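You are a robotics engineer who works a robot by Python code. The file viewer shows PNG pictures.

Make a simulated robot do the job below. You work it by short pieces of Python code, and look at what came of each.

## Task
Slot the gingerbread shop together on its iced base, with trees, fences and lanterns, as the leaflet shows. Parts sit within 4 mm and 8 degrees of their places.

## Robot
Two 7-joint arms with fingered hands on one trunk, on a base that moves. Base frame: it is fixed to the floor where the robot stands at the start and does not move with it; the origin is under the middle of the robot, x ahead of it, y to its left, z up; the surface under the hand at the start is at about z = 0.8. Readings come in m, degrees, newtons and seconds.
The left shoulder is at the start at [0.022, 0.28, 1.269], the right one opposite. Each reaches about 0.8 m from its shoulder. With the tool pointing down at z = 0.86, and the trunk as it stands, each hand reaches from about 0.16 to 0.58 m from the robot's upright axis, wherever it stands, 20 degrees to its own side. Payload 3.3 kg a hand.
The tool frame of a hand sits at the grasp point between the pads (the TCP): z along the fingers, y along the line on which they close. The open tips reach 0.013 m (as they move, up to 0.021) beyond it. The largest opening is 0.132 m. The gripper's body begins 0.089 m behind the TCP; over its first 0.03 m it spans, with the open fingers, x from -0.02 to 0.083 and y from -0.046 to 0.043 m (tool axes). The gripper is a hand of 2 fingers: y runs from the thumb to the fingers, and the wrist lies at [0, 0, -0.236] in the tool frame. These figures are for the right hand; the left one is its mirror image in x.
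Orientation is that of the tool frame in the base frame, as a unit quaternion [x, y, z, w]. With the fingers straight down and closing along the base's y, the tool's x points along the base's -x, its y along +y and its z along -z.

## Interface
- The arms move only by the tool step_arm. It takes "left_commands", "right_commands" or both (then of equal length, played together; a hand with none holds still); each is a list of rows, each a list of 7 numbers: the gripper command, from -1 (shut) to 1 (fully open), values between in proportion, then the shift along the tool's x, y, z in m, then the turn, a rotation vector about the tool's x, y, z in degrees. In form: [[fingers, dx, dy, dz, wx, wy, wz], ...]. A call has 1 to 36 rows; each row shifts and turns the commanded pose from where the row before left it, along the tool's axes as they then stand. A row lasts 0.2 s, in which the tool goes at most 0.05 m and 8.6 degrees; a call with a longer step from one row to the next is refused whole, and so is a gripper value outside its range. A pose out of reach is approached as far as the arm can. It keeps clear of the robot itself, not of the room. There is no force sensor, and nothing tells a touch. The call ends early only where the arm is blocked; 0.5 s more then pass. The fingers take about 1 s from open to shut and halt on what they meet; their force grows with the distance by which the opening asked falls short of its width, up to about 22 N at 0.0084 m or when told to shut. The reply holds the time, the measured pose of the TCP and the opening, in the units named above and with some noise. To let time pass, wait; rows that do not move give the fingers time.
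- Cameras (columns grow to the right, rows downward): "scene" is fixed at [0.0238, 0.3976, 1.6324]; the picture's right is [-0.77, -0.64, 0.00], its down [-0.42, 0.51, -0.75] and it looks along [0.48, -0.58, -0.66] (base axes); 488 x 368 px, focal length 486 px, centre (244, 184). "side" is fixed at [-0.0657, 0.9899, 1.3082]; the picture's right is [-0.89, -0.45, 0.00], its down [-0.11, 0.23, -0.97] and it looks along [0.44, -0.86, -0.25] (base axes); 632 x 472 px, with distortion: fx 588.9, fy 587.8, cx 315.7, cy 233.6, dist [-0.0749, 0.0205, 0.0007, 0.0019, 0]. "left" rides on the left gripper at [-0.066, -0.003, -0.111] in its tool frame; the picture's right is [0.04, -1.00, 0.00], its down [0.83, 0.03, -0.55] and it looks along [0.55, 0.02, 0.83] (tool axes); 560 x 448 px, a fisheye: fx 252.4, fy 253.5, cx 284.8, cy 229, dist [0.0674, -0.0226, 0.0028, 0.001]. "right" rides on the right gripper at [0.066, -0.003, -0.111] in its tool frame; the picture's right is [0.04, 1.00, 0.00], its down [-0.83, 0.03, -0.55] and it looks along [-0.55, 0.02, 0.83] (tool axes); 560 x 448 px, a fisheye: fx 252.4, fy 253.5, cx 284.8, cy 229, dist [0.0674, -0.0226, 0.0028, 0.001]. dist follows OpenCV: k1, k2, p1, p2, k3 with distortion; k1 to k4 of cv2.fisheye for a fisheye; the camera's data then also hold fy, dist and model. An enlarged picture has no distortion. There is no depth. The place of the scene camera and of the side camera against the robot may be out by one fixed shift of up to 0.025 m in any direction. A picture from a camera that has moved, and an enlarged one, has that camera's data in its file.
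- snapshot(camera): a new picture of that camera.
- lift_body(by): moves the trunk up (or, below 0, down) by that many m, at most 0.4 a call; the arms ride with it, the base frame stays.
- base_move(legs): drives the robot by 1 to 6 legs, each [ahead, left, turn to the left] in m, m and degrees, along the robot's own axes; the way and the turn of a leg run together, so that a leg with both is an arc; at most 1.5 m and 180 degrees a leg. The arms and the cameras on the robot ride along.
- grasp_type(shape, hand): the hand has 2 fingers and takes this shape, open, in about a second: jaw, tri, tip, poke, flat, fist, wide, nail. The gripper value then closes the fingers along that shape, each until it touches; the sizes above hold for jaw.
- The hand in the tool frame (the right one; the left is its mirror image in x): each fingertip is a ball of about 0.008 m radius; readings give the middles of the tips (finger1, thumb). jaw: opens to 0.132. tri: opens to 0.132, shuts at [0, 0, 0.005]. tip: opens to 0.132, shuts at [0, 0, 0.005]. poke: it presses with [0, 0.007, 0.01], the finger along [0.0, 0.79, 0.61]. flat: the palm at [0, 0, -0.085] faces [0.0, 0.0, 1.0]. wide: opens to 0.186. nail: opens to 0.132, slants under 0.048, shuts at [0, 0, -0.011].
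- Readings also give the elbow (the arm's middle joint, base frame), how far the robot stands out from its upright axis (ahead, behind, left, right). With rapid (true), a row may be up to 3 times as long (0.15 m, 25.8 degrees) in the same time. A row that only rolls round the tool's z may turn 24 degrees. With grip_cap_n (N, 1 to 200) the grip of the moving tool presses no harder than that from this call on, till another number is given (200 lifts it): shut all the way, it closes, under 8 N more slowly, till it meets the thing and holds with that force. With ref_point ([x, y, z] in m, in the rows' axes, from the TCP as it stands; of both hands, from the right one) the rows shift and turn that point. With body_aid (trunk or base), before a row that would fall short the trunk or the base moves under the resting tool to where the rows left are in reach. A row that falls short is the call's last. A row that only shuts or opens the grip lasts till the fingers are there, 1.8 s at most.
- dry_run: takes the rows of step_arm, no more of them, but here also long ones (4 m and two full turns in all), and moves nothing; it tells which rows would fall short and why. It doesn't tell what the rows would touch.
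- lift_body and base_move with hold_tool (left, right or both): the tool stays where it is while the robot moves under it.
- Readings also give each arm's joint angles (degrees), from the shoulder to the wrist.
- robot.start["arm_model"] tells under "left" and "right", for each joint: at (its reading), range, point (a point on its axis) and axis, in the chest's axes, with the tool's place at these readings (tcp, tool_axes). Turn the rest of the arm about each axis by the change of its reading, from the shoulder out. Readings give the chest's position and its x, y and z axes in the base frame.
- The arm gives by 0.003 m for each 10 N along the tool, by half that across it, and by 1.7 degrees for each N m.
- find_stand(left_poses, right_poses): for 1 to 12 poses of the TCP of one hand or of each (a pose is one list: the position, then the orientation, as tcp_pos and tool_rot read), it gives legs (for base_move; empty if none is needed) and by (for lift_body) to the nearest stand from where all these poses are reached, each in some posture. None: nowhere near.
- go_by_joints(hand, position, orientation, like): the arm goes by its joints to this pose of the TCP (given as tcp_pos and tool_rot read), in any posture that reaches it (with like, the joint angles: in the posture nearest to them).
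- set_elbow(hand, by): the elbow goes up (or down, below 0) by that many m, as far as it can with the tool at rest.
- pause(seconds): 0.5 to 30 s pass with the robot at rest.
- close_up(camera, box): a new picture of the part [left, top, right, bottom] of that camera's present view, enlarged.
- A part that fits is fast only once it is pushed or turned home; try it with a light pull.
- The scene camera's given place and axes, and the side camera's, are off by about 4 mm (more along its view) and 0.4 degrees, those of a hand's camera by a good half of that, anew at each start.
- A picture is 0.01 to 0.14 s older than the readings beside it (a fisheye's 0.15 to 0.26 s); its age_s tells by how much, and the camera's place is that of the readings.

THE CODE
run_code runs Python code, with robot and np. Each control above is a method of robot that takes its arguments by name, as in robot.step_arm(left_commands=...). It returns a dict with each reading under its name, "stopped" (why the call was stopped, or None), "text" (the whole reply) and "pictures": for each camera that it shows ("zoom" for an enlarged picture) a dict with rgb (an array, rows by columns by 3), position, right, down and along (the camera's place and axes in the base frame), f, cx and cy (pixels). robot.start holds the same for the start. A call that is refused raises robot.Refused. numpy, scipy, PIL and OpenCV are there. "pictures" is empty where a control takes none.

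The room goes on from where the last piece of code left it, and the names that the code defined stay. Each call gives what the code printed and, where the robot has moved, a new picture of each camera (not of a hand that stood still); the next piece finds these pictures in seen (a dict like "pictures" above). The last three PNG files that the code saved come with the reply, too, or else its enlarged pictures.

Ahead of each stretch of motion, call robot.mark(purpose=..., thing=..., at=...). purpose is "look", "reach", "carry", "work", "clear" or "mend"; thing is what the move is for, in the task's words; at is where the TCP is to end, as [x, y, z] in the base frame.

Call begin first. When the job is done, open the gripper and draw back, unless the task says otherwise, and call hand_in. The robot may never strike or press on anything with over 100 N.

Request:
begin()

```text
The code runs in /workdir/runs/start0.
time: 0.0
left_tcp_pos: [0.4528, 0.2796, 1.1221]
left_tool_rot: [0.001, 1.0, 0.0, -0.001]
left_finger_gap: 0.1322
left_shape: jaw
left_fingertips: [[0.0003, 0.0747, 0.0053], [0.0, -0.0751, 0.0051]]
left_joint angles: [126.4, 22.3, -121.3, 75.3, -83.7, 35.5, -134.1]
left_elbow: [0.2576, 0.3653, 1.4196]
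right_tcp_pos: [0.3335, -0.3723, 1.1242]
right_tool_rot: [0.0, 1.0, 0.0, 0.0]
right_finger_gap: 0.132
right_shape: jaw
right_fingertips: [[-0.0008, 0.0732, 0.0052], [-0.0003, -0.0735, 0.0046]]
right_joint angles: [-20.2, 141.9, 24.6, 116.7, -58.8, 38.2, 59.1]
right_elbow: [0.1302, -0.4511, 1.4816]
trunk travel left (down, up): [-0.55, 0.211]
robot x, y, heading: [-0.0001, -0.0013, 0.1]
stands out: [0.545, 0.28, 0.444, 0.526]
chest position: [0.0063, -0.0006, 1.2689]
chest axes: [[0.9999, 0.0, -0.0141], [0.0, 1.0, 0.0005], [0.0141, -0.0005, 0.9999]]
at 0 s; pictures: scene, right, left, side
```

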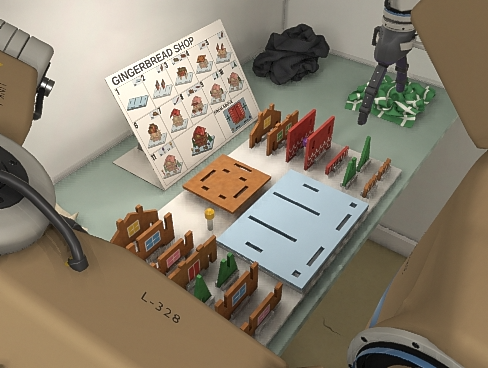

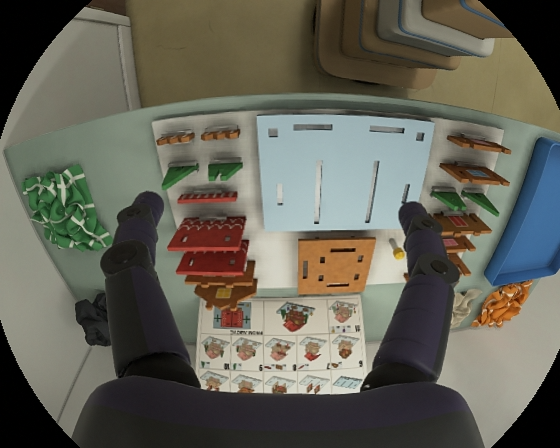

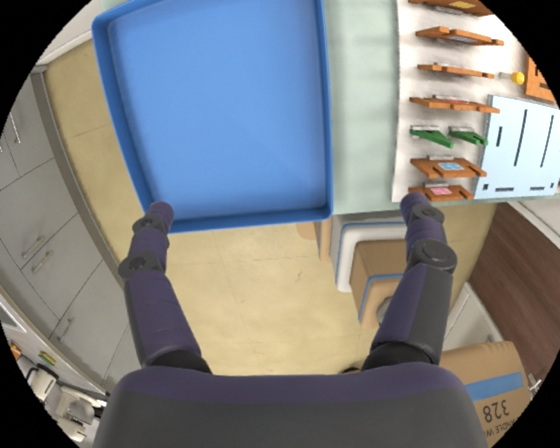

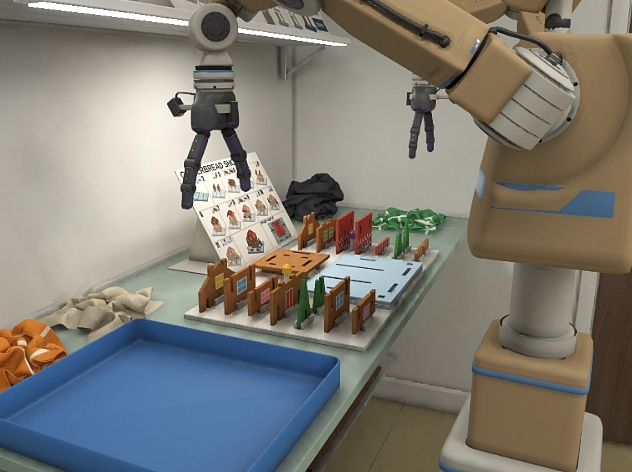

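```python
from PIL import Image
import cv2, json
print(robot.start.keys())
print(robot.start["arm_model"])
for k,p in robot.start["pictures"].items():
    print(k,{a:b for a,b in p.items() if a!='rgb'})
r=robot.close_up(camera="scene", box=[95,10,275,195])
print(r['text'])
z=r['pictures']['zoom']; print(z['rgb'].shape,{a:b for a,b in z.items() if a!='rgb'})
```

```text
dict_keys(['stopped', 'text', 'time', 'left_tcp_pos', 'left_tool_rot', 'left_finger_gap', 'left_shape', 'left_fingertips', 'left_joint angles', 'left_elbow', 'right_tcp_pos', 'right_tool_rot', 'right_finger_gap', 'right_shape', 'right_fingertips', 'right_joint angles', 'right_elbow', 'trunk travel left (down, up)', 'robot x, y, heading', 'stands out', 'chest position', 'chest axes', 'pictures', 'arm_model'])
{'left': {'at': [126.39, 22.28, -121.27, 75.34, -83.75, 35.51, -134.15], 'range': [[-66.0, 170.0], [-23.0, 147.0], [-147.0, 147.0], [2.0, 144.0], [-84.0, 84.0], [-115.0, 115.0], [-172.0, 172.0]], 'point': [[0.0155, 0.2149, 0.0008], [0.0155, 0.2809, 0.0008], [0.0804, 0.3141, 0.0489], [0.2479, 0.369, 0.155], [0.4106, 0.2525, 0.1566], [0.441, 0.2811, 0.0995], [0.4419, 0.2811, 0.0445]], 'axis': [[0.0, -1.0, 0.0005], [-0.5962, 0.0004, 0.8029], [-0.7429, -0.3794, -0.5515], [0.3516, 0.4799, -0.8038], [-0.5746, -0.5672, -0.59], [-0.6964, 0.7176, -0.0116], [-0.0162, 0.0004, 0.9999]], 'slides': [False, False, False, False, False, False, False], 'tcp': [0.4448, 0.281, -0.1368], 'tool_axes': [[-0.9999, 0.0, -0.0162], [0.0, 1.0, -0.0004], [0.0162, -0.0004, -0.9999]]}, 'right': {'at': [-20.21, 141.92, 24.59, 116.73, -58.8, 38.17, 59.14], 'range': [[-66.0, 170.0], [-23.0, 147.0], [-147.0, 147.0], [2.0, 144.0], [-84.0, 84.0], [-115.0, 115.0], [-172.0, 172.0]], 'point': [[0.0155, -0.2135, 0.001], [0.0155, -0.2795, 0.0011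], [0.039, -0.3334, 0.0657], [0.1206, -0.4497, 0.2146], [0.282, -0.3483, 0.1541], [0.3205, -0.3708, 0.0991], [0.3214, -0.3708, 0.0441]], 'axis': [[0.0, -1.0, 0.0005], [-0.9397, 0.0002, 0.3421], [0.2692, -0.6164, 0.74], [-0.1992, 0.7161, 0.669], [0.6643, -0.4031, 0.6294], [0.513, 0.8584, 0.0084], [0.0168, -0.0003, -0.9999]], 'slides': [False, False, False, False, False, False, False], 'tcp': [0.3245, -0.3709, -0.1372], 'tool_axes': [[-0.9999, 0.0001, -0.0168], [0.0001, 1.0, -0.0003], [0.0168, -0.0003, -0.9999]]}}
scene {'position': array([0.0238, 0.3976, 1.6324]), 'right': array([-0.7689, -0.6394,  0.    ]), 'down': array([-0.423 ,  0.5087, -0.7499]), 'along': array([ 0.4795, -0.5766, -0.6616]), 'f': 486.5, 'cx': 244.0, 'cy': 184.0, 'age_s': 0.07}
right {'position': array([ 0.2685, -0.3762,  1.2345]), 'right': array([-0.0413,  0.9992,  0.001 ]), 'down': array([0.8324, 0.0339, 0.5531]), 'along': array([ 0.5526,  0.0237, -0.8331]), 'f': 252.4, 'cx': 284.8, 'cy': 229.0, 'fy': 253.5, 'dist': array([ 0.0674, -0.0226,  0.0028,  0.001 ]), 'model': 'fisheye', 'age_s': 0.214}
left {'position': array([0.5198, 0.277 , 1.2338]), 'right': array([-4.290e-02, -9.991e-01, -8.000e-04]), 'down': array([-0.8312,  0.0352,  0.5549]), 'along': array([-0.5544,  0.0245, -0.832 ]), 'f': 252.4, 'cx': 284.8, 'cy': 229.0, 'fy': 253.5, 'dist': array([ 0.0674, -0.0226,  0.0028,  0.001 ]), 'model': 'fisheye', 'age_s': 0.196}
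side {'position': array([-0.0657,  0.9899,  1.3082]), 'right': array([-0.8924, -0.4512,  0.    ]), 'down': array([-0.1145,  0.2265, -0.9673]), 'along': array([ 0.4364, -0.8632, -0.2538]), 'f': 588.9, 'cx': 315.7, 'cy': 233.6, 'fy': 587.8, 'dist': array([-0.0749,  0.0205,  0.0007,  0.0019,  0.    ]), 'model': 'radial', 'age_s': 0.099}
1.99 times; it has an f, cx and cy of its own
(368, 488, 3) {'position': array([0.0238, 0.3976, 1.6324]), 'right': array([-0.7689, -0.6394,  0.    ]), 'down': array([-0.423 ,  0.5087, -0.7499]), 'along': array([ 0.4795, -0.5766, -0.6616]), 'f': 967.6, 'cx': 361.4, 'cy': 346.1, 'age_s': 0.07}
at 0 s; pictures: 002_zoom.png
```

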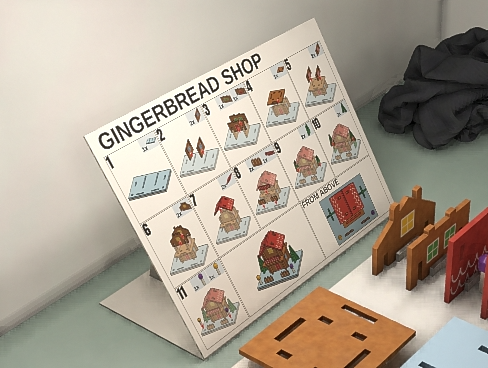

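```python
def zoom(cam, box):
    r=robot.close_up(camera=cam, box=[float(b) for b in box])
    return r['pictures']['zoom']
def save(img,name,s=1):
    im=Image.fromarray(img)
    if s!=1: im=im.resize((int(im.width*s),int(im.height*s)),Image.LANCZOS)
    im.save(name)
def mosaic(cam, box, W,H, k=6.0):
    # stitch enlarged pictures into one pinhole picture
    w,h=W/k,H/k
    xs=np.arange(box[0],box[2],w*0.95); ys=np.arange(box[1],box[3],h*0.95)
    tiles=[]
    for y in ys:
        for x in xs:
            x0=min(x,W-w); y0=min(y,H-h)
            tiles.append(zoom(cam,[x0,y0,x0+w,y0+h]))
    return tiles
T=mosaic('scene',[95,10,265,195],488,368)
for t in T: print(t['f'],t['cx'],t['cy'],t['along'])
```

```text
2919.9 894.4 1044.5 [ 0.4795 -0.5766 -0.6616]
2919.9 430.4 1044.5 [ 0.4795 -0.5766 -0.6616]
2916.3 -33.0 1043.4 [ 0.4795 -0.5766 -0.6616]
2919.9 894.4 694.5 [ 0.4795 -0.5766 -0.6616]
2919.9 430.4 694.5 [ 0.4795 -0.5766 -0.6616]
2916.3 -33.0 693.9 [ 0.4795 -0.5766 -0.6616]
2915.5 893.4 344.6 [ 0.4795 -0.5766 -0.6616]
2915.5 430.1 344.6 [ 0.4795 -0.5766 -0.6616]
2915.5 -32.9 344.6 [ 0.4795 -0.5766 -0.6616]
2919.9 894.4 -4.8 [ 0.4795 -0.5766 -0.6616]
2919.9 430.4 -4.8 [ 0.4795 -0.5766 -0.6616]
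2916.3 -33.0 -4.5 [ 0.4795 -0.5766 -0.6616]
at 0 s; pictures: 012_zoom.png, 013_zoom.png, 014_zoom.png
```

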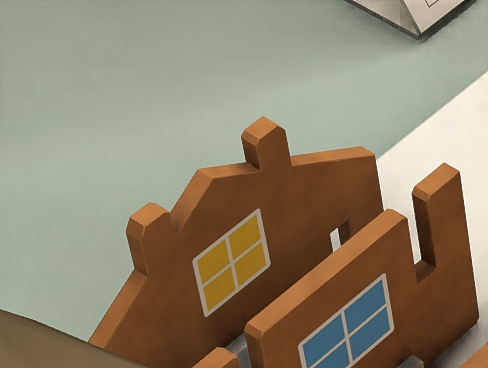

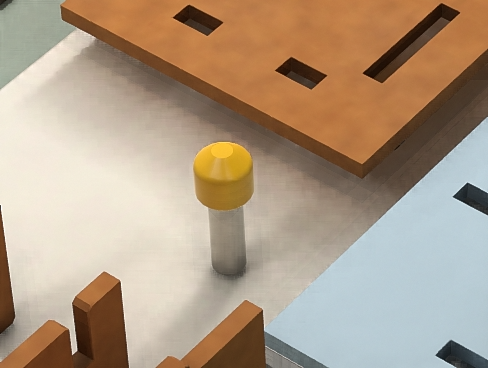

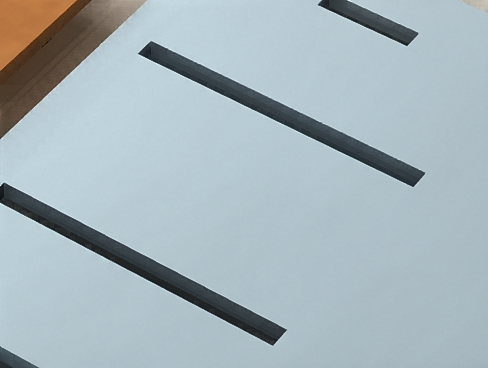

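```python
SZ={'scene':(488,368),'side':(632,472),'left':(560,448),'right':(560,448)}
def stitch(cam, box, k=6.0):
    W,H=SZ[cam]
    w,h=W/k,H/k
    xs=np.arange(box[0],box[2],w*0.9); ys=np.arange(box[1],box[3],h*0.9)
    tiles=[]
    for y in ys:
        for x in xs:
            x0=min(x,W-w); y0=min(y,H-h)
            tiles.append(zoom(cam,[x0,y0,x0+w,y0+h]))
    return combine(tiles)
def Rof(p): return np.array([p['right'],p['down'],p['along']])
def combine(tiles, R0=None, f=None):
    if R0 is None: R0=Rof(tiles[len(tiles)//2])
    if f is None: f=np.mean([t['f'] for t in tiles])
    Hs=[];pts=[]
    for t in tiles:
        K=np.array([[t['f'],0,t['cx']-0.5],[0,t.get('fy',t['f']),t['cy']-0.5],[0,0,1]])
        Hm=np.diag([f,f,1])@R0@np.linalg.inv(Rof(t))@np.linalg.inv(K)
        h,w=t['rgb'].shape[:2]
        c=np.array([[0,0,1],[w,0,1],[0,h,1],[w,h,1]]).T
        q=Hm@c; pts.append((q[:2]/q[2]).T); Hs.append(Hm)
    pts=np.vstack(pts); mn=np.floor(pts.min(0)); mx=np.ceil(pts.max(0))
    S=(mx-mn).astype(int)
    acc=np.zeros((S[1],S[0],3),np.float32); wt=np.zeros((S[1],S[0]),np.float32)
    for t,Hm in zip(tiles,Hs):
        A=np.array([[1,0,-mn[0]],[0,1,-mn[1]],[0,0,1]])@Hm
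        h,w=t['rgb'].shape[:2]
        wm=np.minimum.outer(np.minimum(np.arange(h),np.arange(h)[::-1]),np.minimum(np.arange(w),np.arange(w)[::-1])).astype(np.float32)
        wm=np.clip(wm-1,0,20)
        ww=cv2.warpPerspective(wm,A,tuple(S))
        acc+=cv2.warpPerspective(t['rgb'].astype(np.float32),A,tuple(S),flags=cv2.INTER_CUBIC,borderMode=cv2.BORDER_REPLICATE)*ww[...,None]; wt+=ww
    img=np.clip(acc/np.maximum(wt,1e-6)[...,None],0,255).astype(np.uint8)
    return dict(rgb=img,position=tiles[0]['position'],right=R0[0],down=R0[1],along=R0[2],f=f,cx=-mn[0]+0.5,cy=-mn[1]+0.5)
SC0=stitch('scene',[90,10,420,345])
print(SC0['rgb'].shape,SC0['f'],SC0['cx'],SC0['cy'])
save(SC0['rgb'],'sc0.png')
save(SC0['rgb'][:1150,:1100],'sc0_leaf.png')
```

```text
(2150, 2246, 3) 2919.8999999999996 924.5 1045.5
at 0 s; pictures: sc0_leaf.png
```

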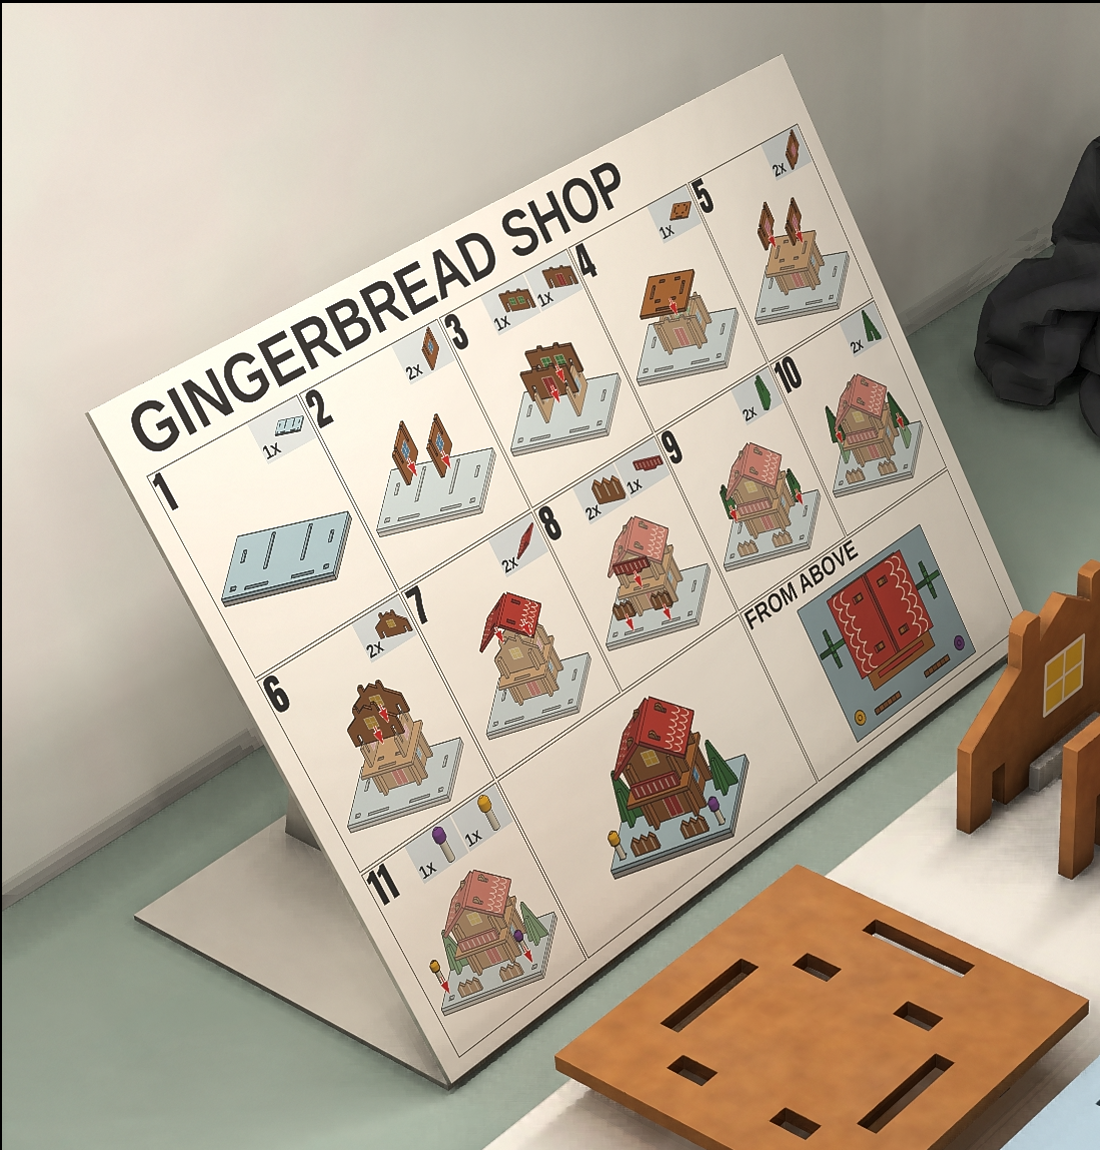

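```python
save(SC0['rgb'][500:2150,100:2000],'sc0_parts.png')
src=np.float32([[88,412],[782,54],[1043,655],[452,1086]])
dst=np.float32([[0,0],[2000,0],[2000,1500],[0,1500]])
Hh=cv2.getPerspectiveTransform(src,dst)
leaf=cv2.warpPerspective(SC0['rgb'],Hh,(2000,1500),flags=cv2.INTER_CUBIC)
save(leaf,'leaf.png')
```

```text
at 0 s; pictures: sc0_parts.png, leaf.png
```

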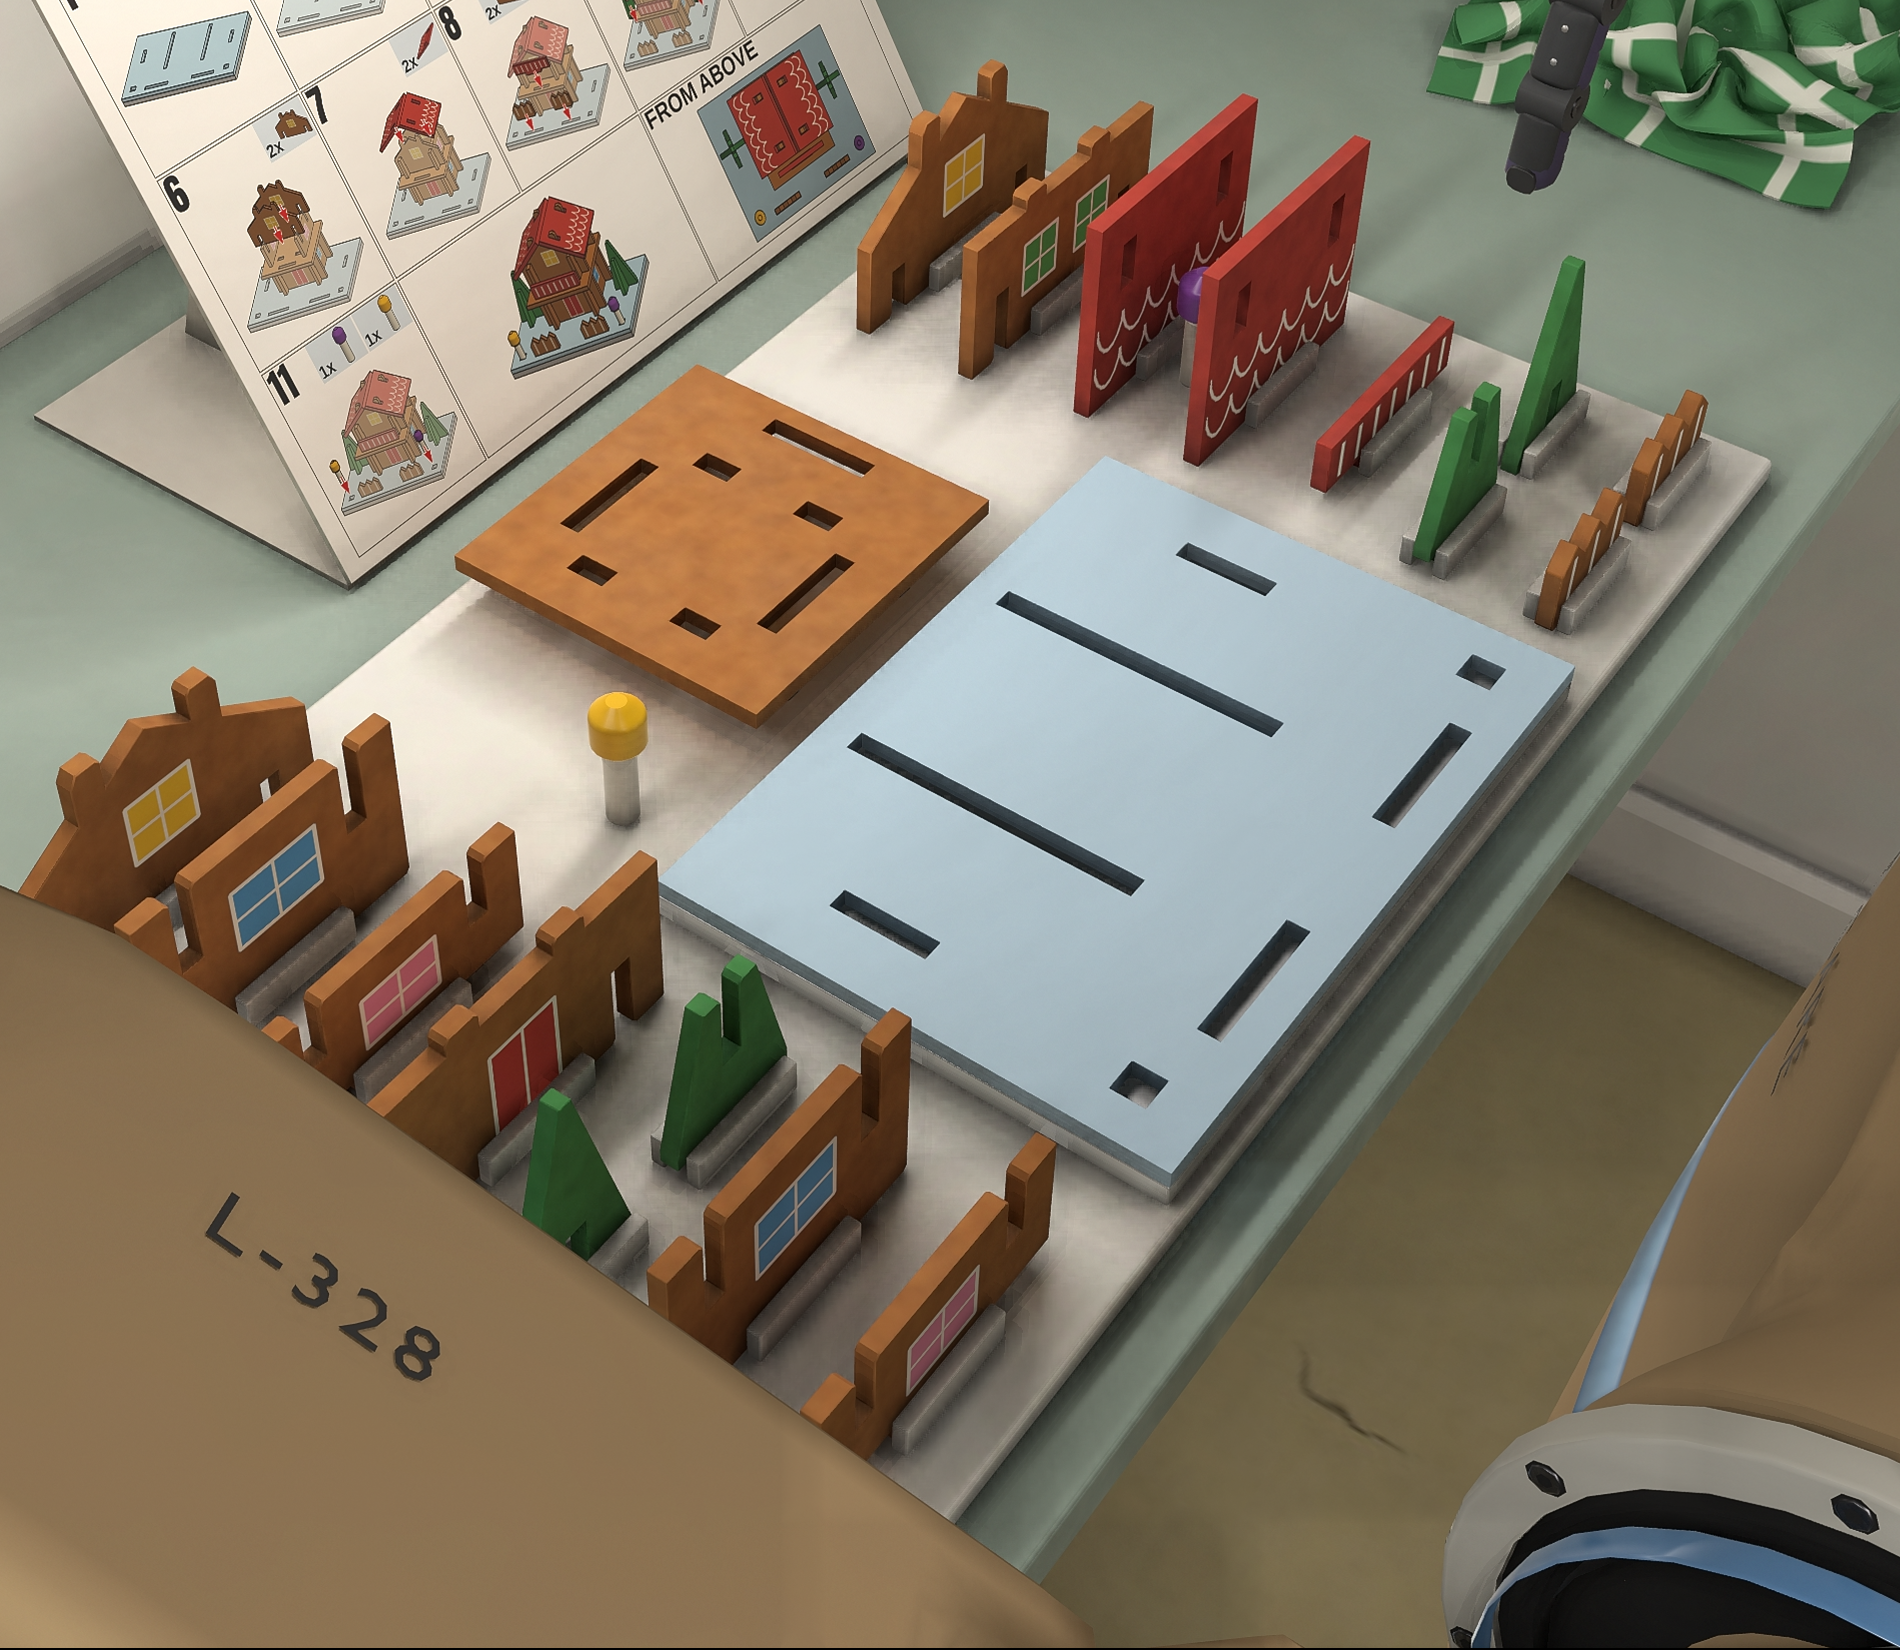

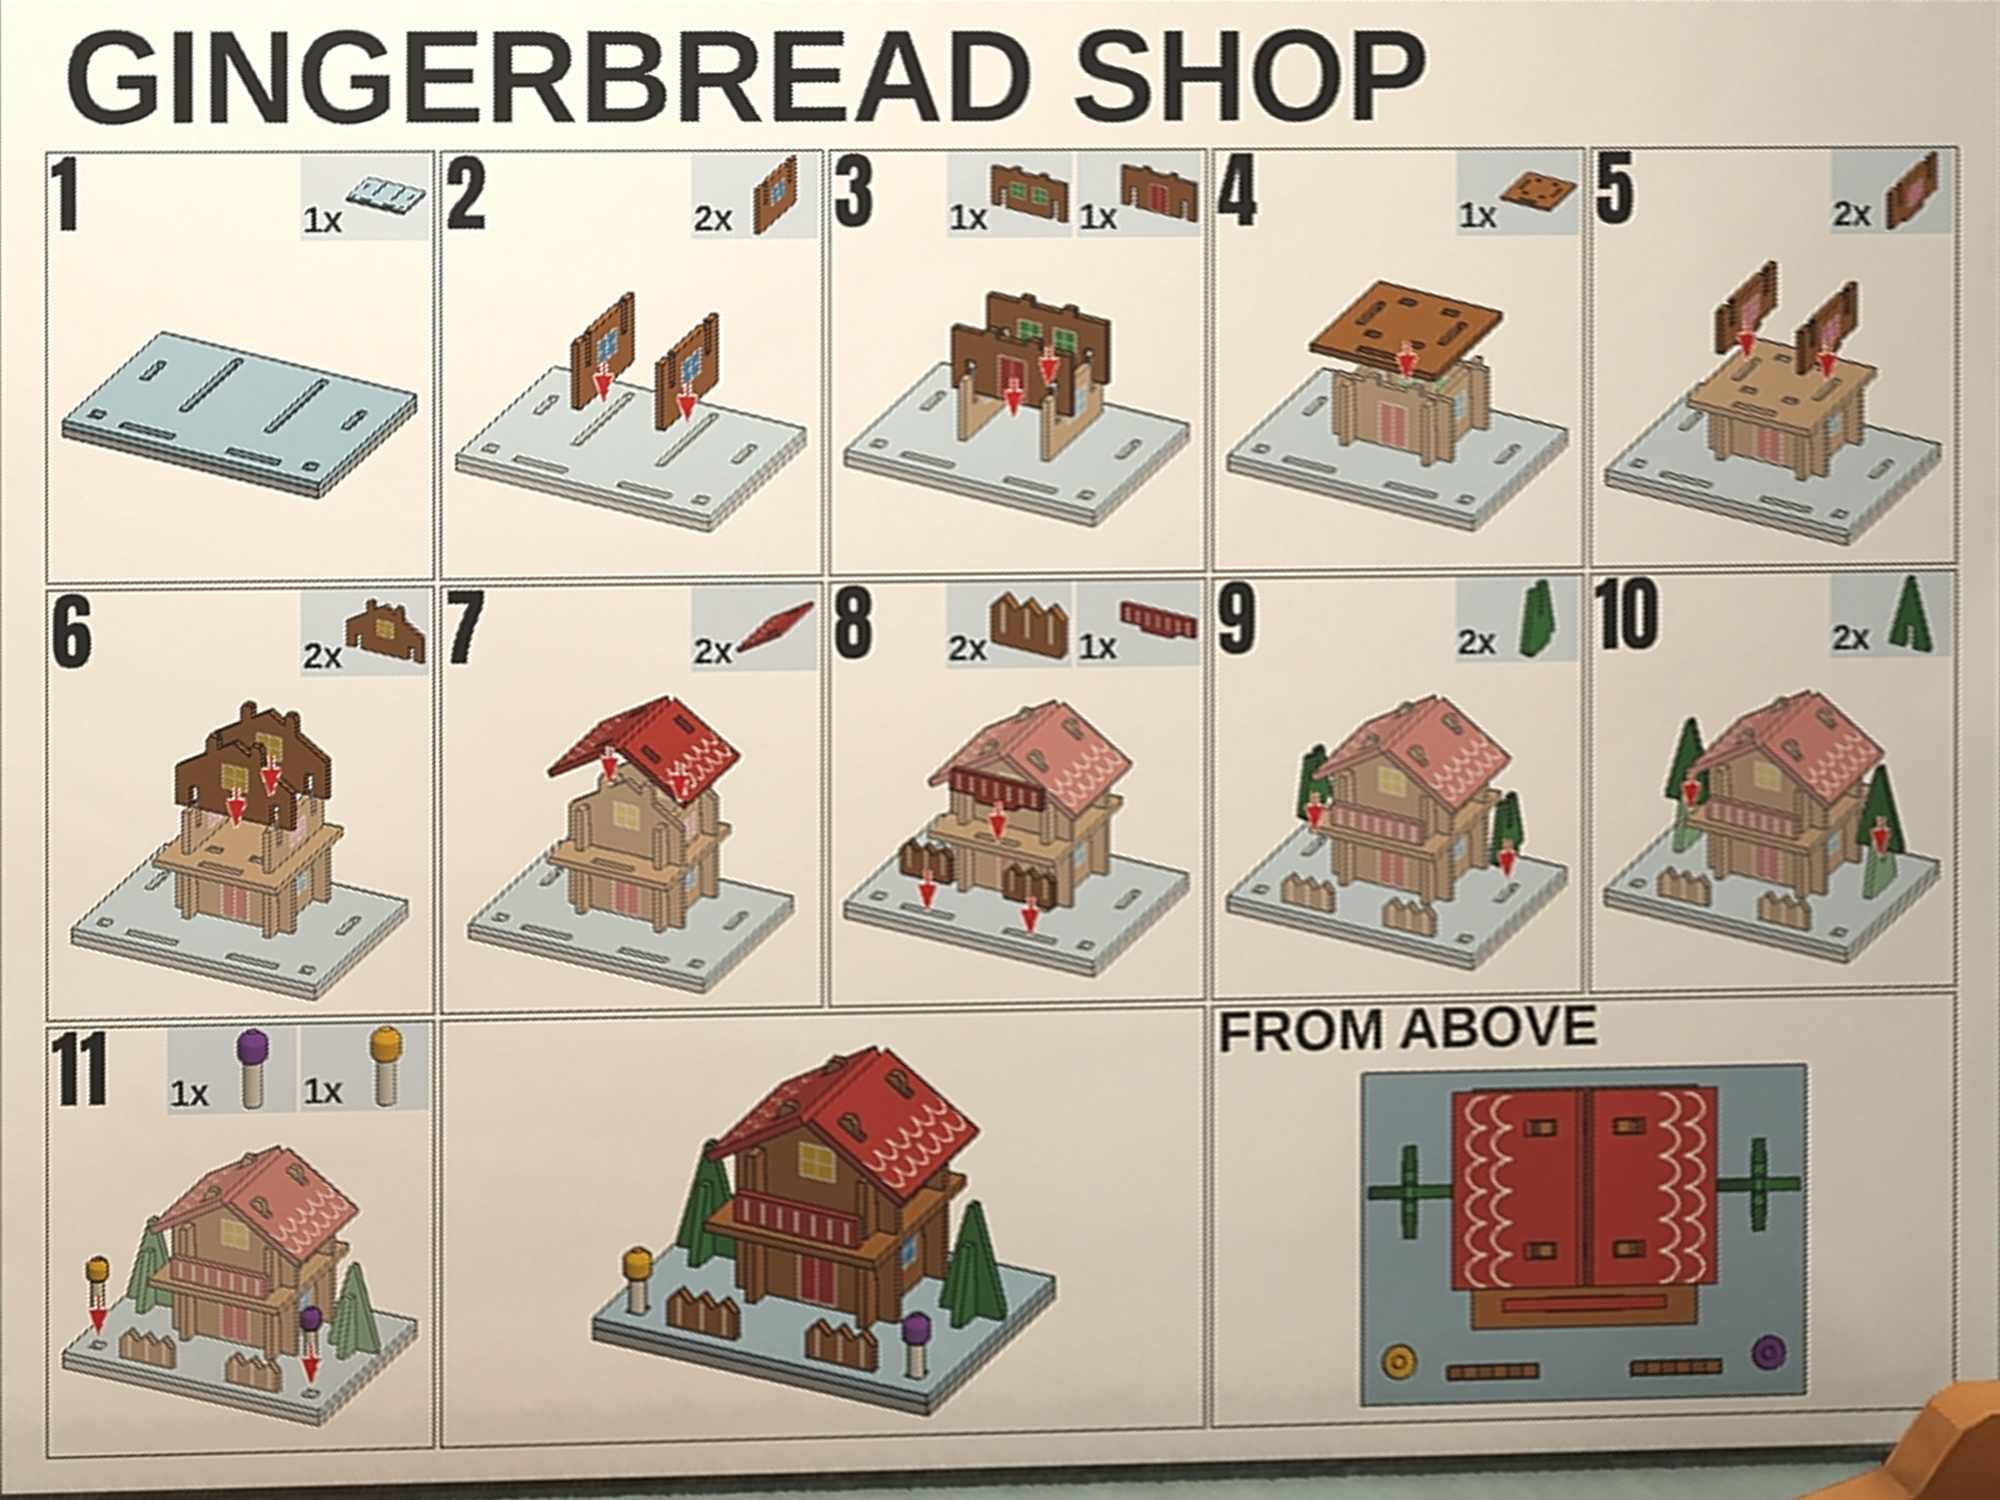

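```python
SD0=stitch('side',[170,190,450,355])
print(SD0['rgb'].shape,SD0['f'],SD0['cx'],SD0['cy'],SD0['along'])
save(SD0['rgb'],'sd0.png')
t=zoom('right',[260,110,353,185]); print({a:b for a,b in t.items() if a!='rgb'})
t=zoom('right',[140,100,233,175]); print({a:b for a,b in t.items() if a!='rgb'})
```

```text
(1324, 1775, 3) 3493.2 878.5 261.5 [ 0.4364 -0.8632 -0.2538]
{'position': array([ 0.2685, -0.3762,  1.2345]), 'right': array([-0.0413,  0.9992,  0.001 ]), 'down': array([0.8324, 0.0339, 0.5531]), 'along': array([ 0.5526,  0.0237, -0.8331]), 'f': 1404.6, 'cx': 147.0, 'cy': 761.8, 'age_s': 0.214}
{'position': array([ 0.2685, -0.3762,  1.2345]), 'right': array([-0.0413,  0.9992,  0.001 ]), 'down': array([0.8324, 0.0339, 0.5531]), 'along': array([ 0.5526,  0.0237, -0.8331]), 'f': 1170.0, 'cx': 805.6, 'cy': 764.9, 'age_s': 0.214}
at 0 s; pictures: sd0.png
```

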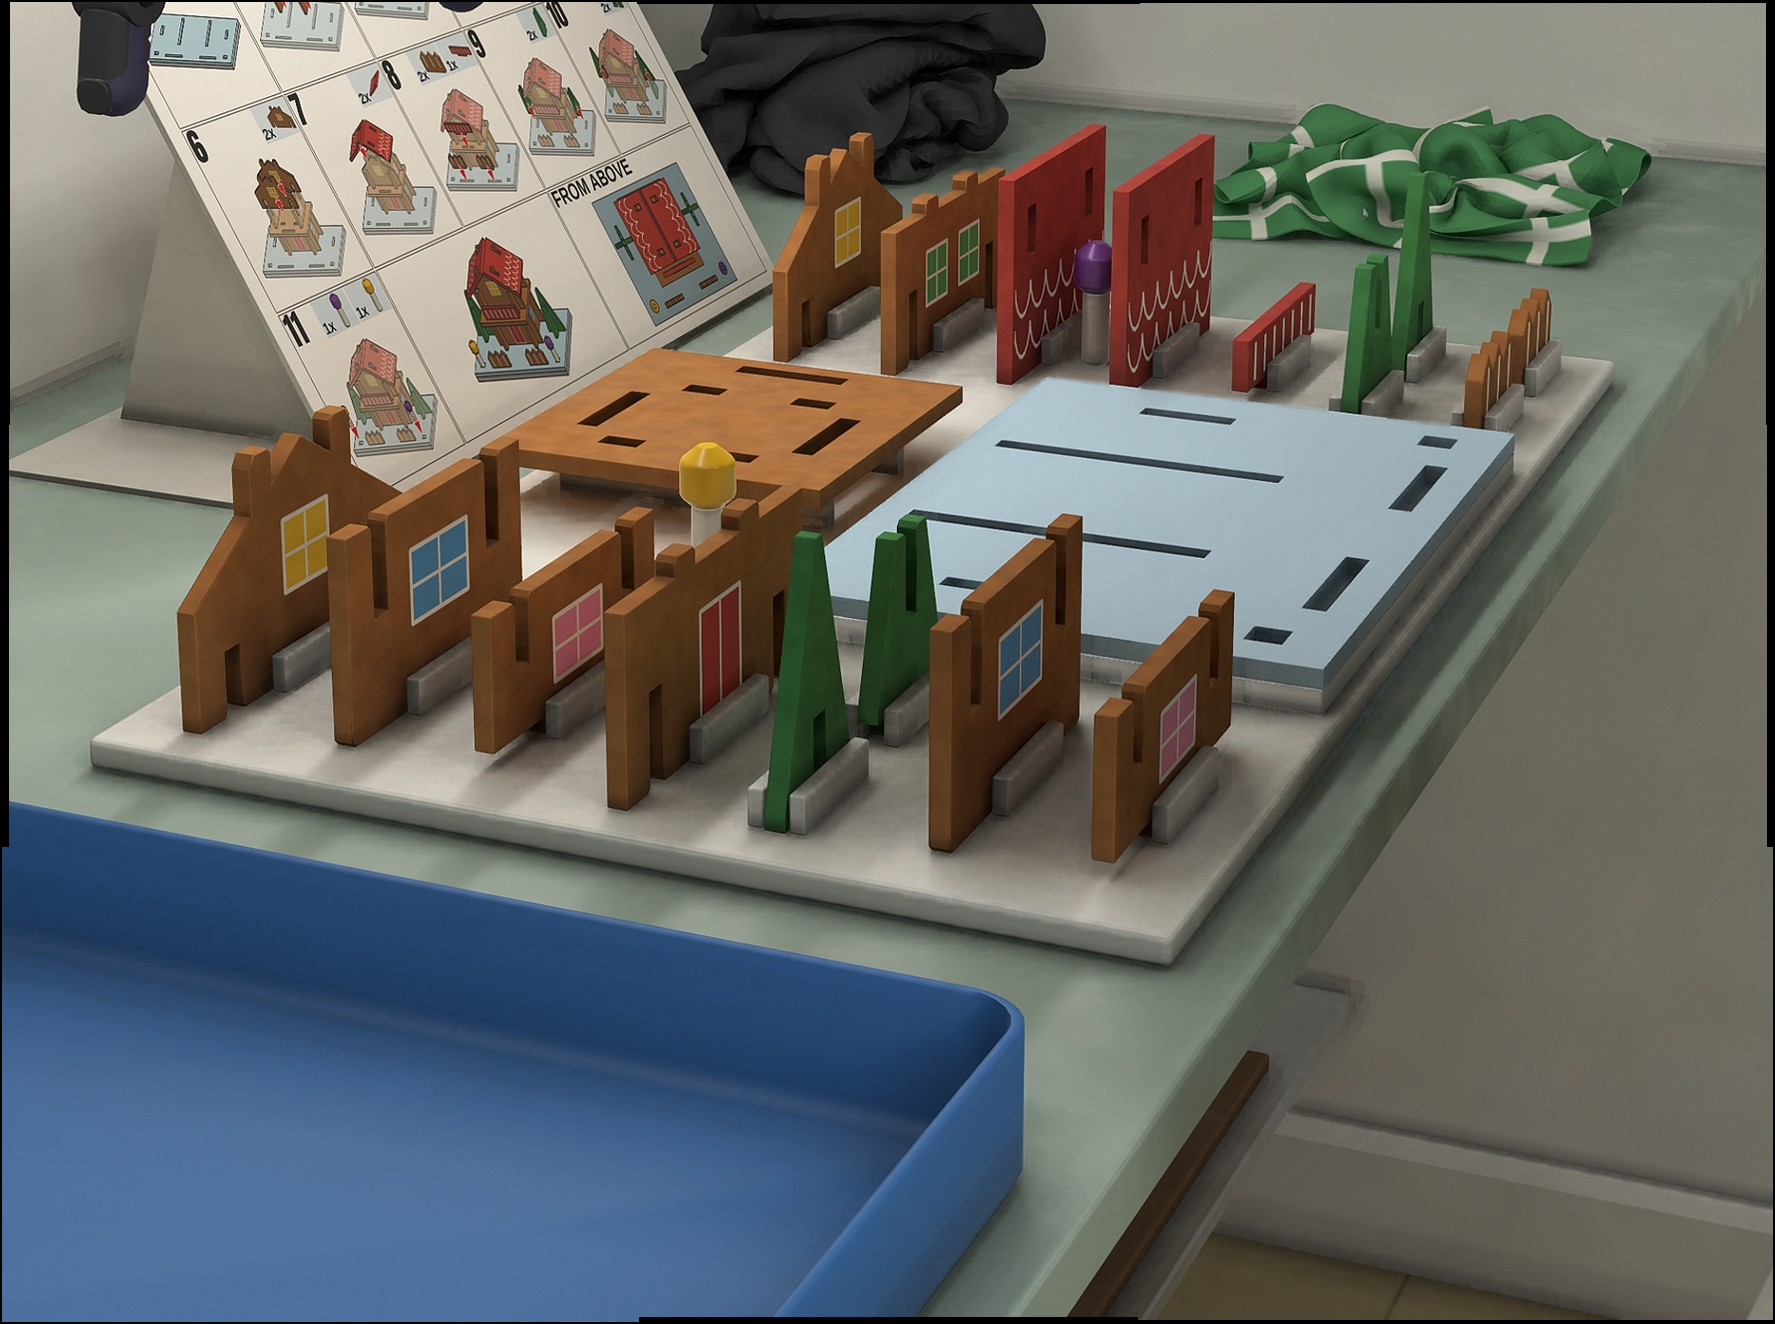

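```python
RDOWN=np.array([[0,-1,0],[-1,0,0],[0,0,-1.0]])
def tiles_of(cam, box, k=6.0, ov=0.85):
    W,H=SZ[cam]
    w,h=W/k,H/k
    xs=np.arange(box[0],box[2]-w*0.15,w*ov); ys=np.arange(box[1],box[3]-h*0.15,h*ov)
    tiles=[]
    for y in ys:
        for x in xs:
            x0=min(x,W-w); y0=min(y,H-h)
            tiles.append(zoom(cam,[x0,y0,x0+w,y0+h]))
    return tiles
tr=tiles_of('right',[145,105,510,315])
R0=combine(tr,RDOWN,1200)
print(R0['rgb'].shape,R0['cx'],R0['cy'])
save(R0['rgb'],'r0.png')
tl=tiles_of('left',[385,0,540,210])
L0=combine(tl,RDOWN,1100)
print(L0['rgb'].shape,L0['cx'],L0['cy'])
save(L0['rgb'],'l0.png')
```

```text
(11727, 12326, 3) 4779.5 3852.5
(2446, 2744, 3) -265.5 658.5
at 0 s; pictures: none, as the robot has not moved
```

```python
def proj(p,X):
    X=np.asarray(X,float); d=(X-p['position'])@np.linalg.inv(Rof(p))
    return np.stack([p['f']*d[...,0]/d[...,2]+p['cx'],p['f']*d[...,1]/d[...,2]+p['cy']],-1)
def ray(p,uv):
    uv=np.asarray(uv,float)
    d=np.stack([(uv[...,0]-p['cx'])/p['f'],(uv[...,1]-p['cy'])/p['f'],np.ones(uv.shape[:-1])],-1)@Rof(p)
    return d/np.linalg.norm(d,axis=-1,keepdims=True)
def onz(p,uv,z):
    d=ray(p,uv); t=(z-p['position'][2])/d[...,2]
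    return p['position']+d*t[...,None]
def crop(p,x0,y0,x1,y1):
    x0=int(max(0,x0));y0=int(max(0,y0));x1=int(x1);y1=int(y1)
    q=dict(p); q['rgb']=p['rgb'][y0:y1,x0:x1].copy(); q['cx']=p['cx']-x0; q['cy']=p['cy']-y0; return q
a=proj(R0,[0.62,0.12,0.82]); b=proj(R0,[0.2,-0.62,0.82]); print(a,b)
R0=crop(R0,a[0],a[1],b[0],b[1]); save(R0['rgb'],'r0.png')
a=proj(L0,[0.62,0.14,0.82]); b=proj(L0,[0.2,-0.25,0.82]); print(a,b)
L0=crop(L0,a[0],a[1],b[0],b[1]); save(L0['rgb'],'l0.png')
print(R0['rgb'].shape,L0['rgb'].shape)
```

```text
[3342.97406514 2834.88841978] [5485.31423402 4050.81121834]
[ 98.68559691 392.13943934] [1135.41831803 1508.62083132]
(1216, 2143, 3) (1116, 1037, 3)
at 0 s; pictures: l0.png
```

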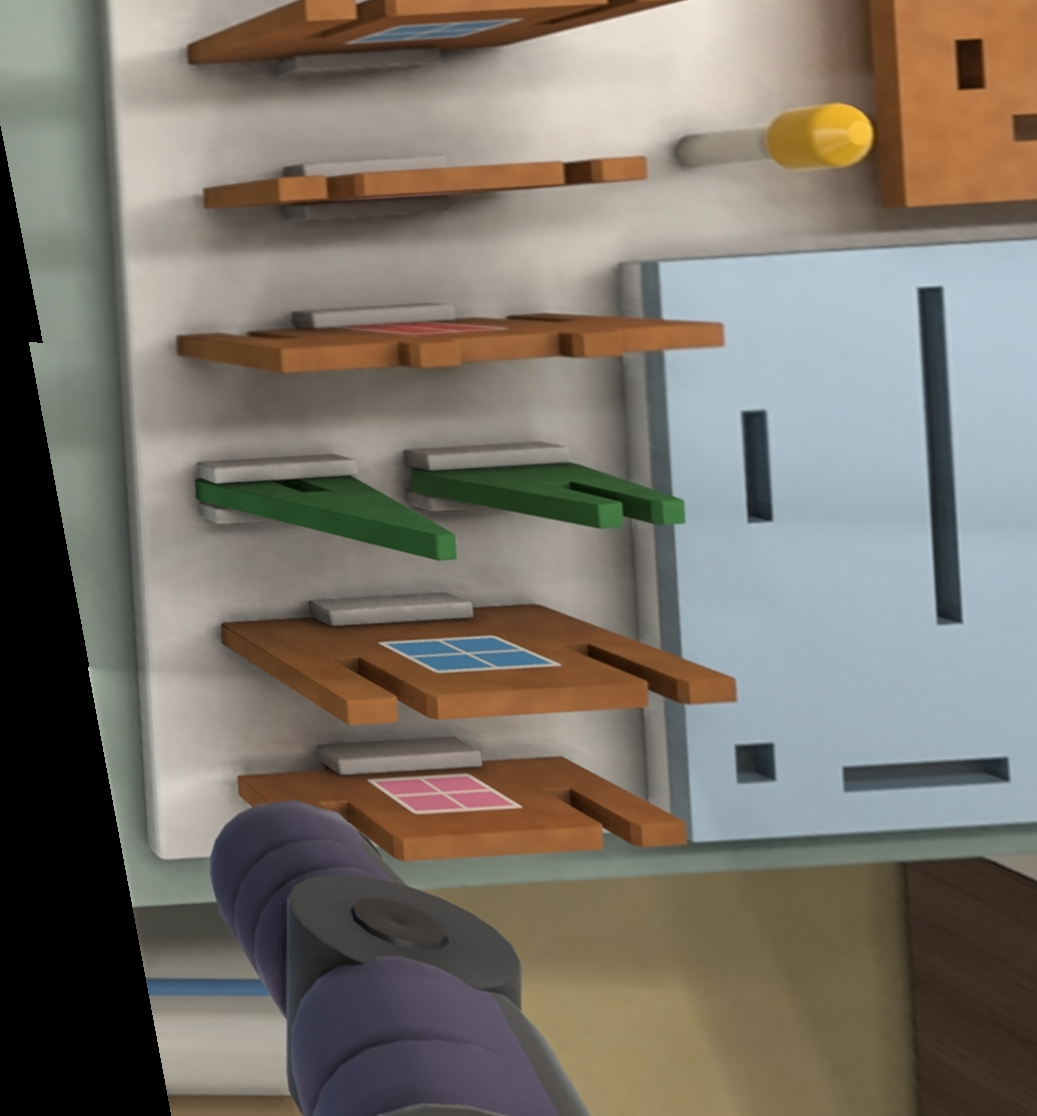

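View /workdir/runs/start0/r0.png

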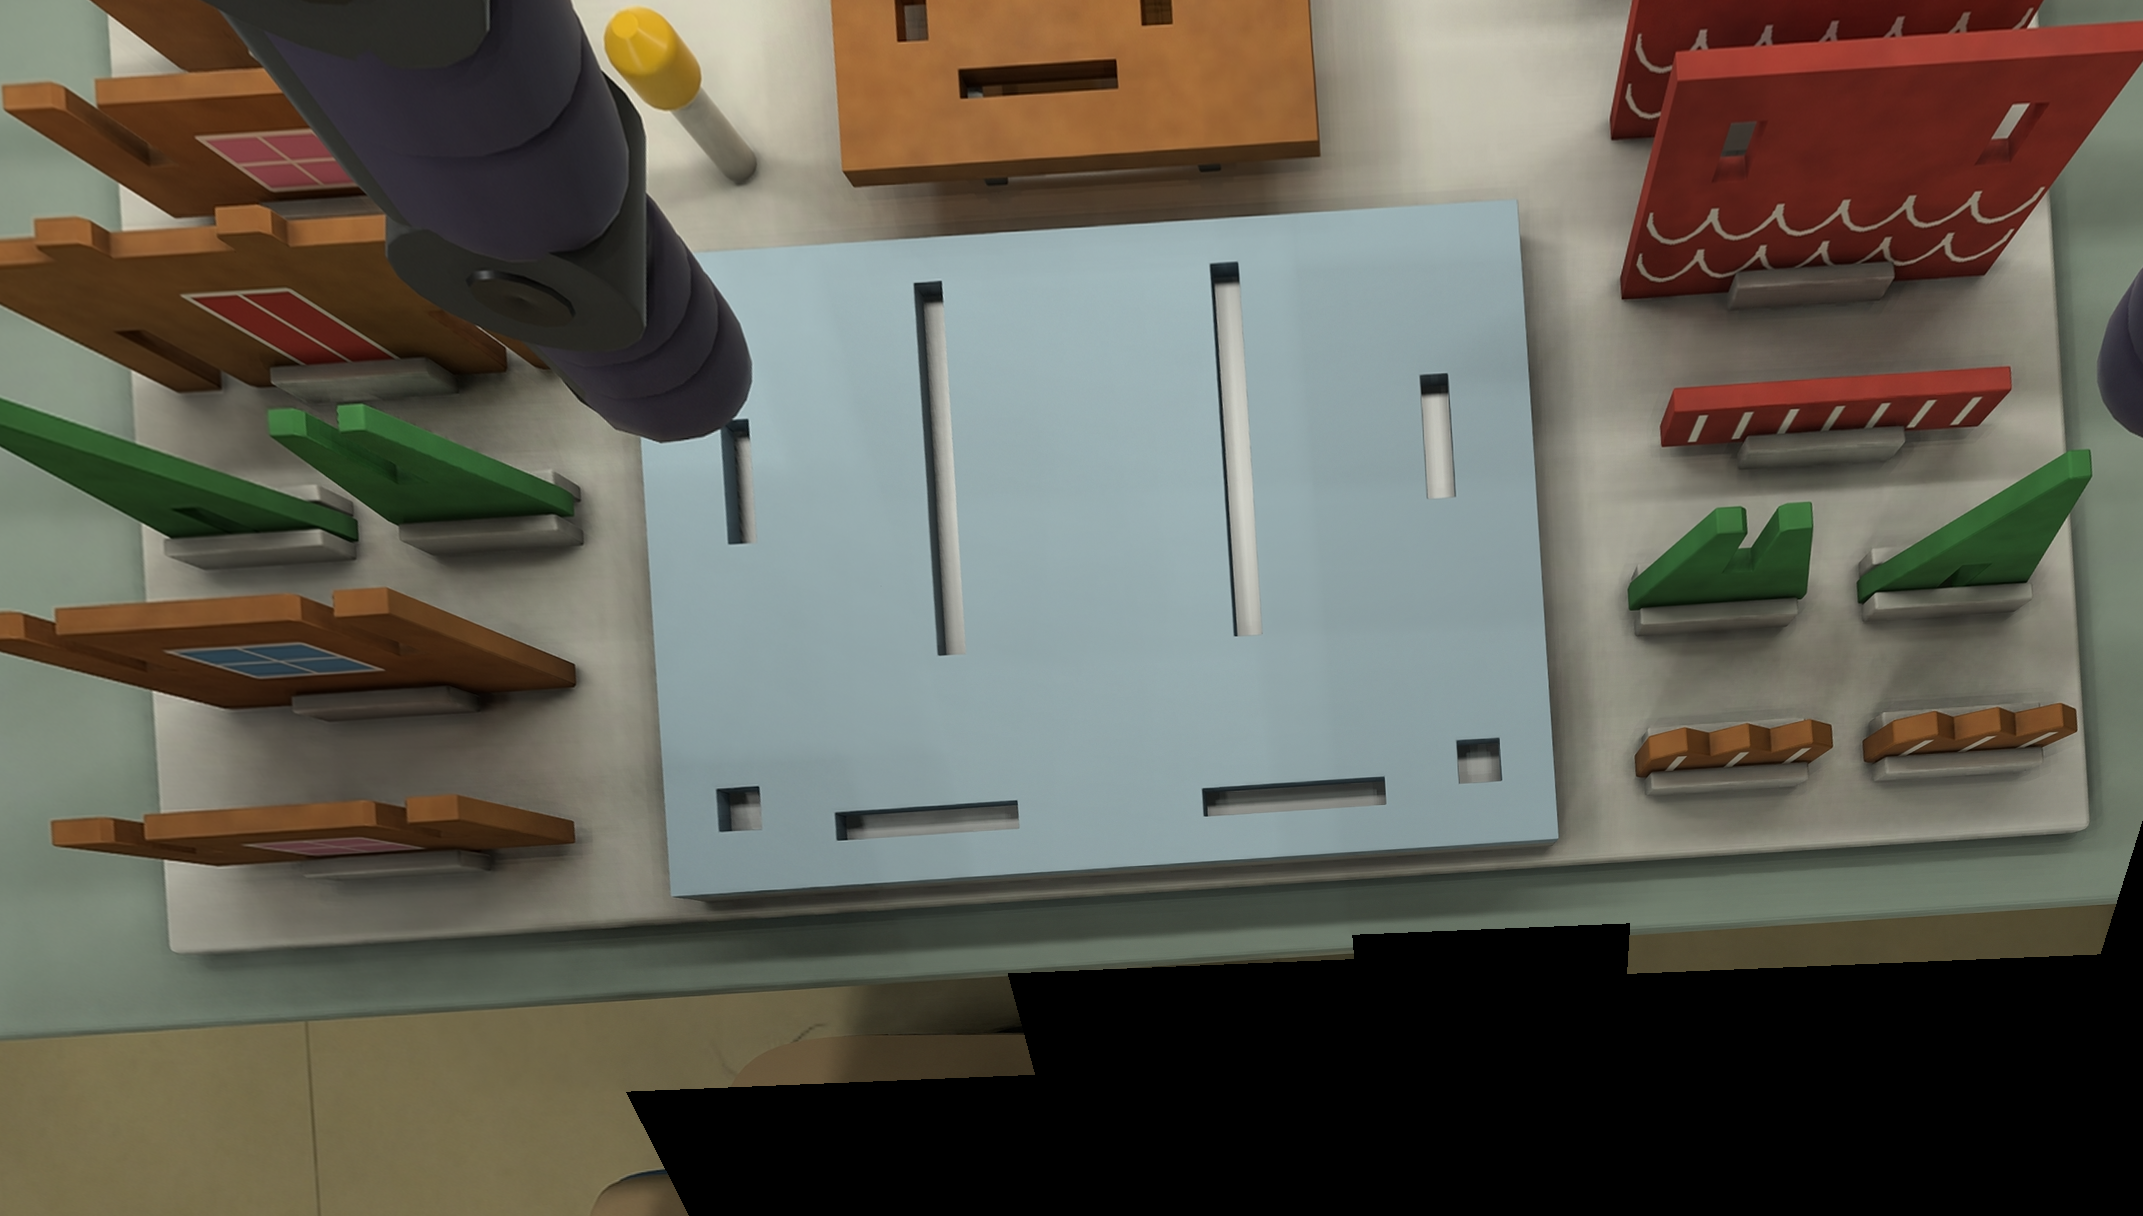

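```python
H1=stitch('side',[160,60,260,215]); H2=stitch('scene',[345,5,420,125])
a=H1['rgb']; b=H2['rgb']
h=max(a.shape[0],b.shape[0]); o=np.zeros((h,a.shape[1]+b.shape[1],3),np.uint8); o[:a.shape[0],:a.shape[1]]=a; o[:b.shape[0],a.shape[1]:]=b
save(o,'hands.png',0.9)
tr2=tiles_of('right',[165,195,480,310])
Rf=combine(tr2,Rof(robot.start['pictures']['right'])*np.array([[-1],[-1],[1]]),1200)
print(Rf['rgb'].shape)
a=proj(Rf,[[0.75,0.05,0.85],[0.45,-0.6,0.8],[0.45,0.1,0.8],[0.75,-0.6,0.85]]); print(a)
Rf=crop(Rf,a[:,0].min(),a[:,1].min(),a[:,0].max(),a[:,1].max()); save(Rf['rgb'],'rf.png')
```

```text
(1096, 1988, 3)
[[ 532.70628689  372.98393308]
 [1956.4816726  1034.74158254]
 [ 163.02134613  965.7949355 ]
 [1852.12894671  407.63226618]]
at 0 s; pictures: hands.png, rf.png
```

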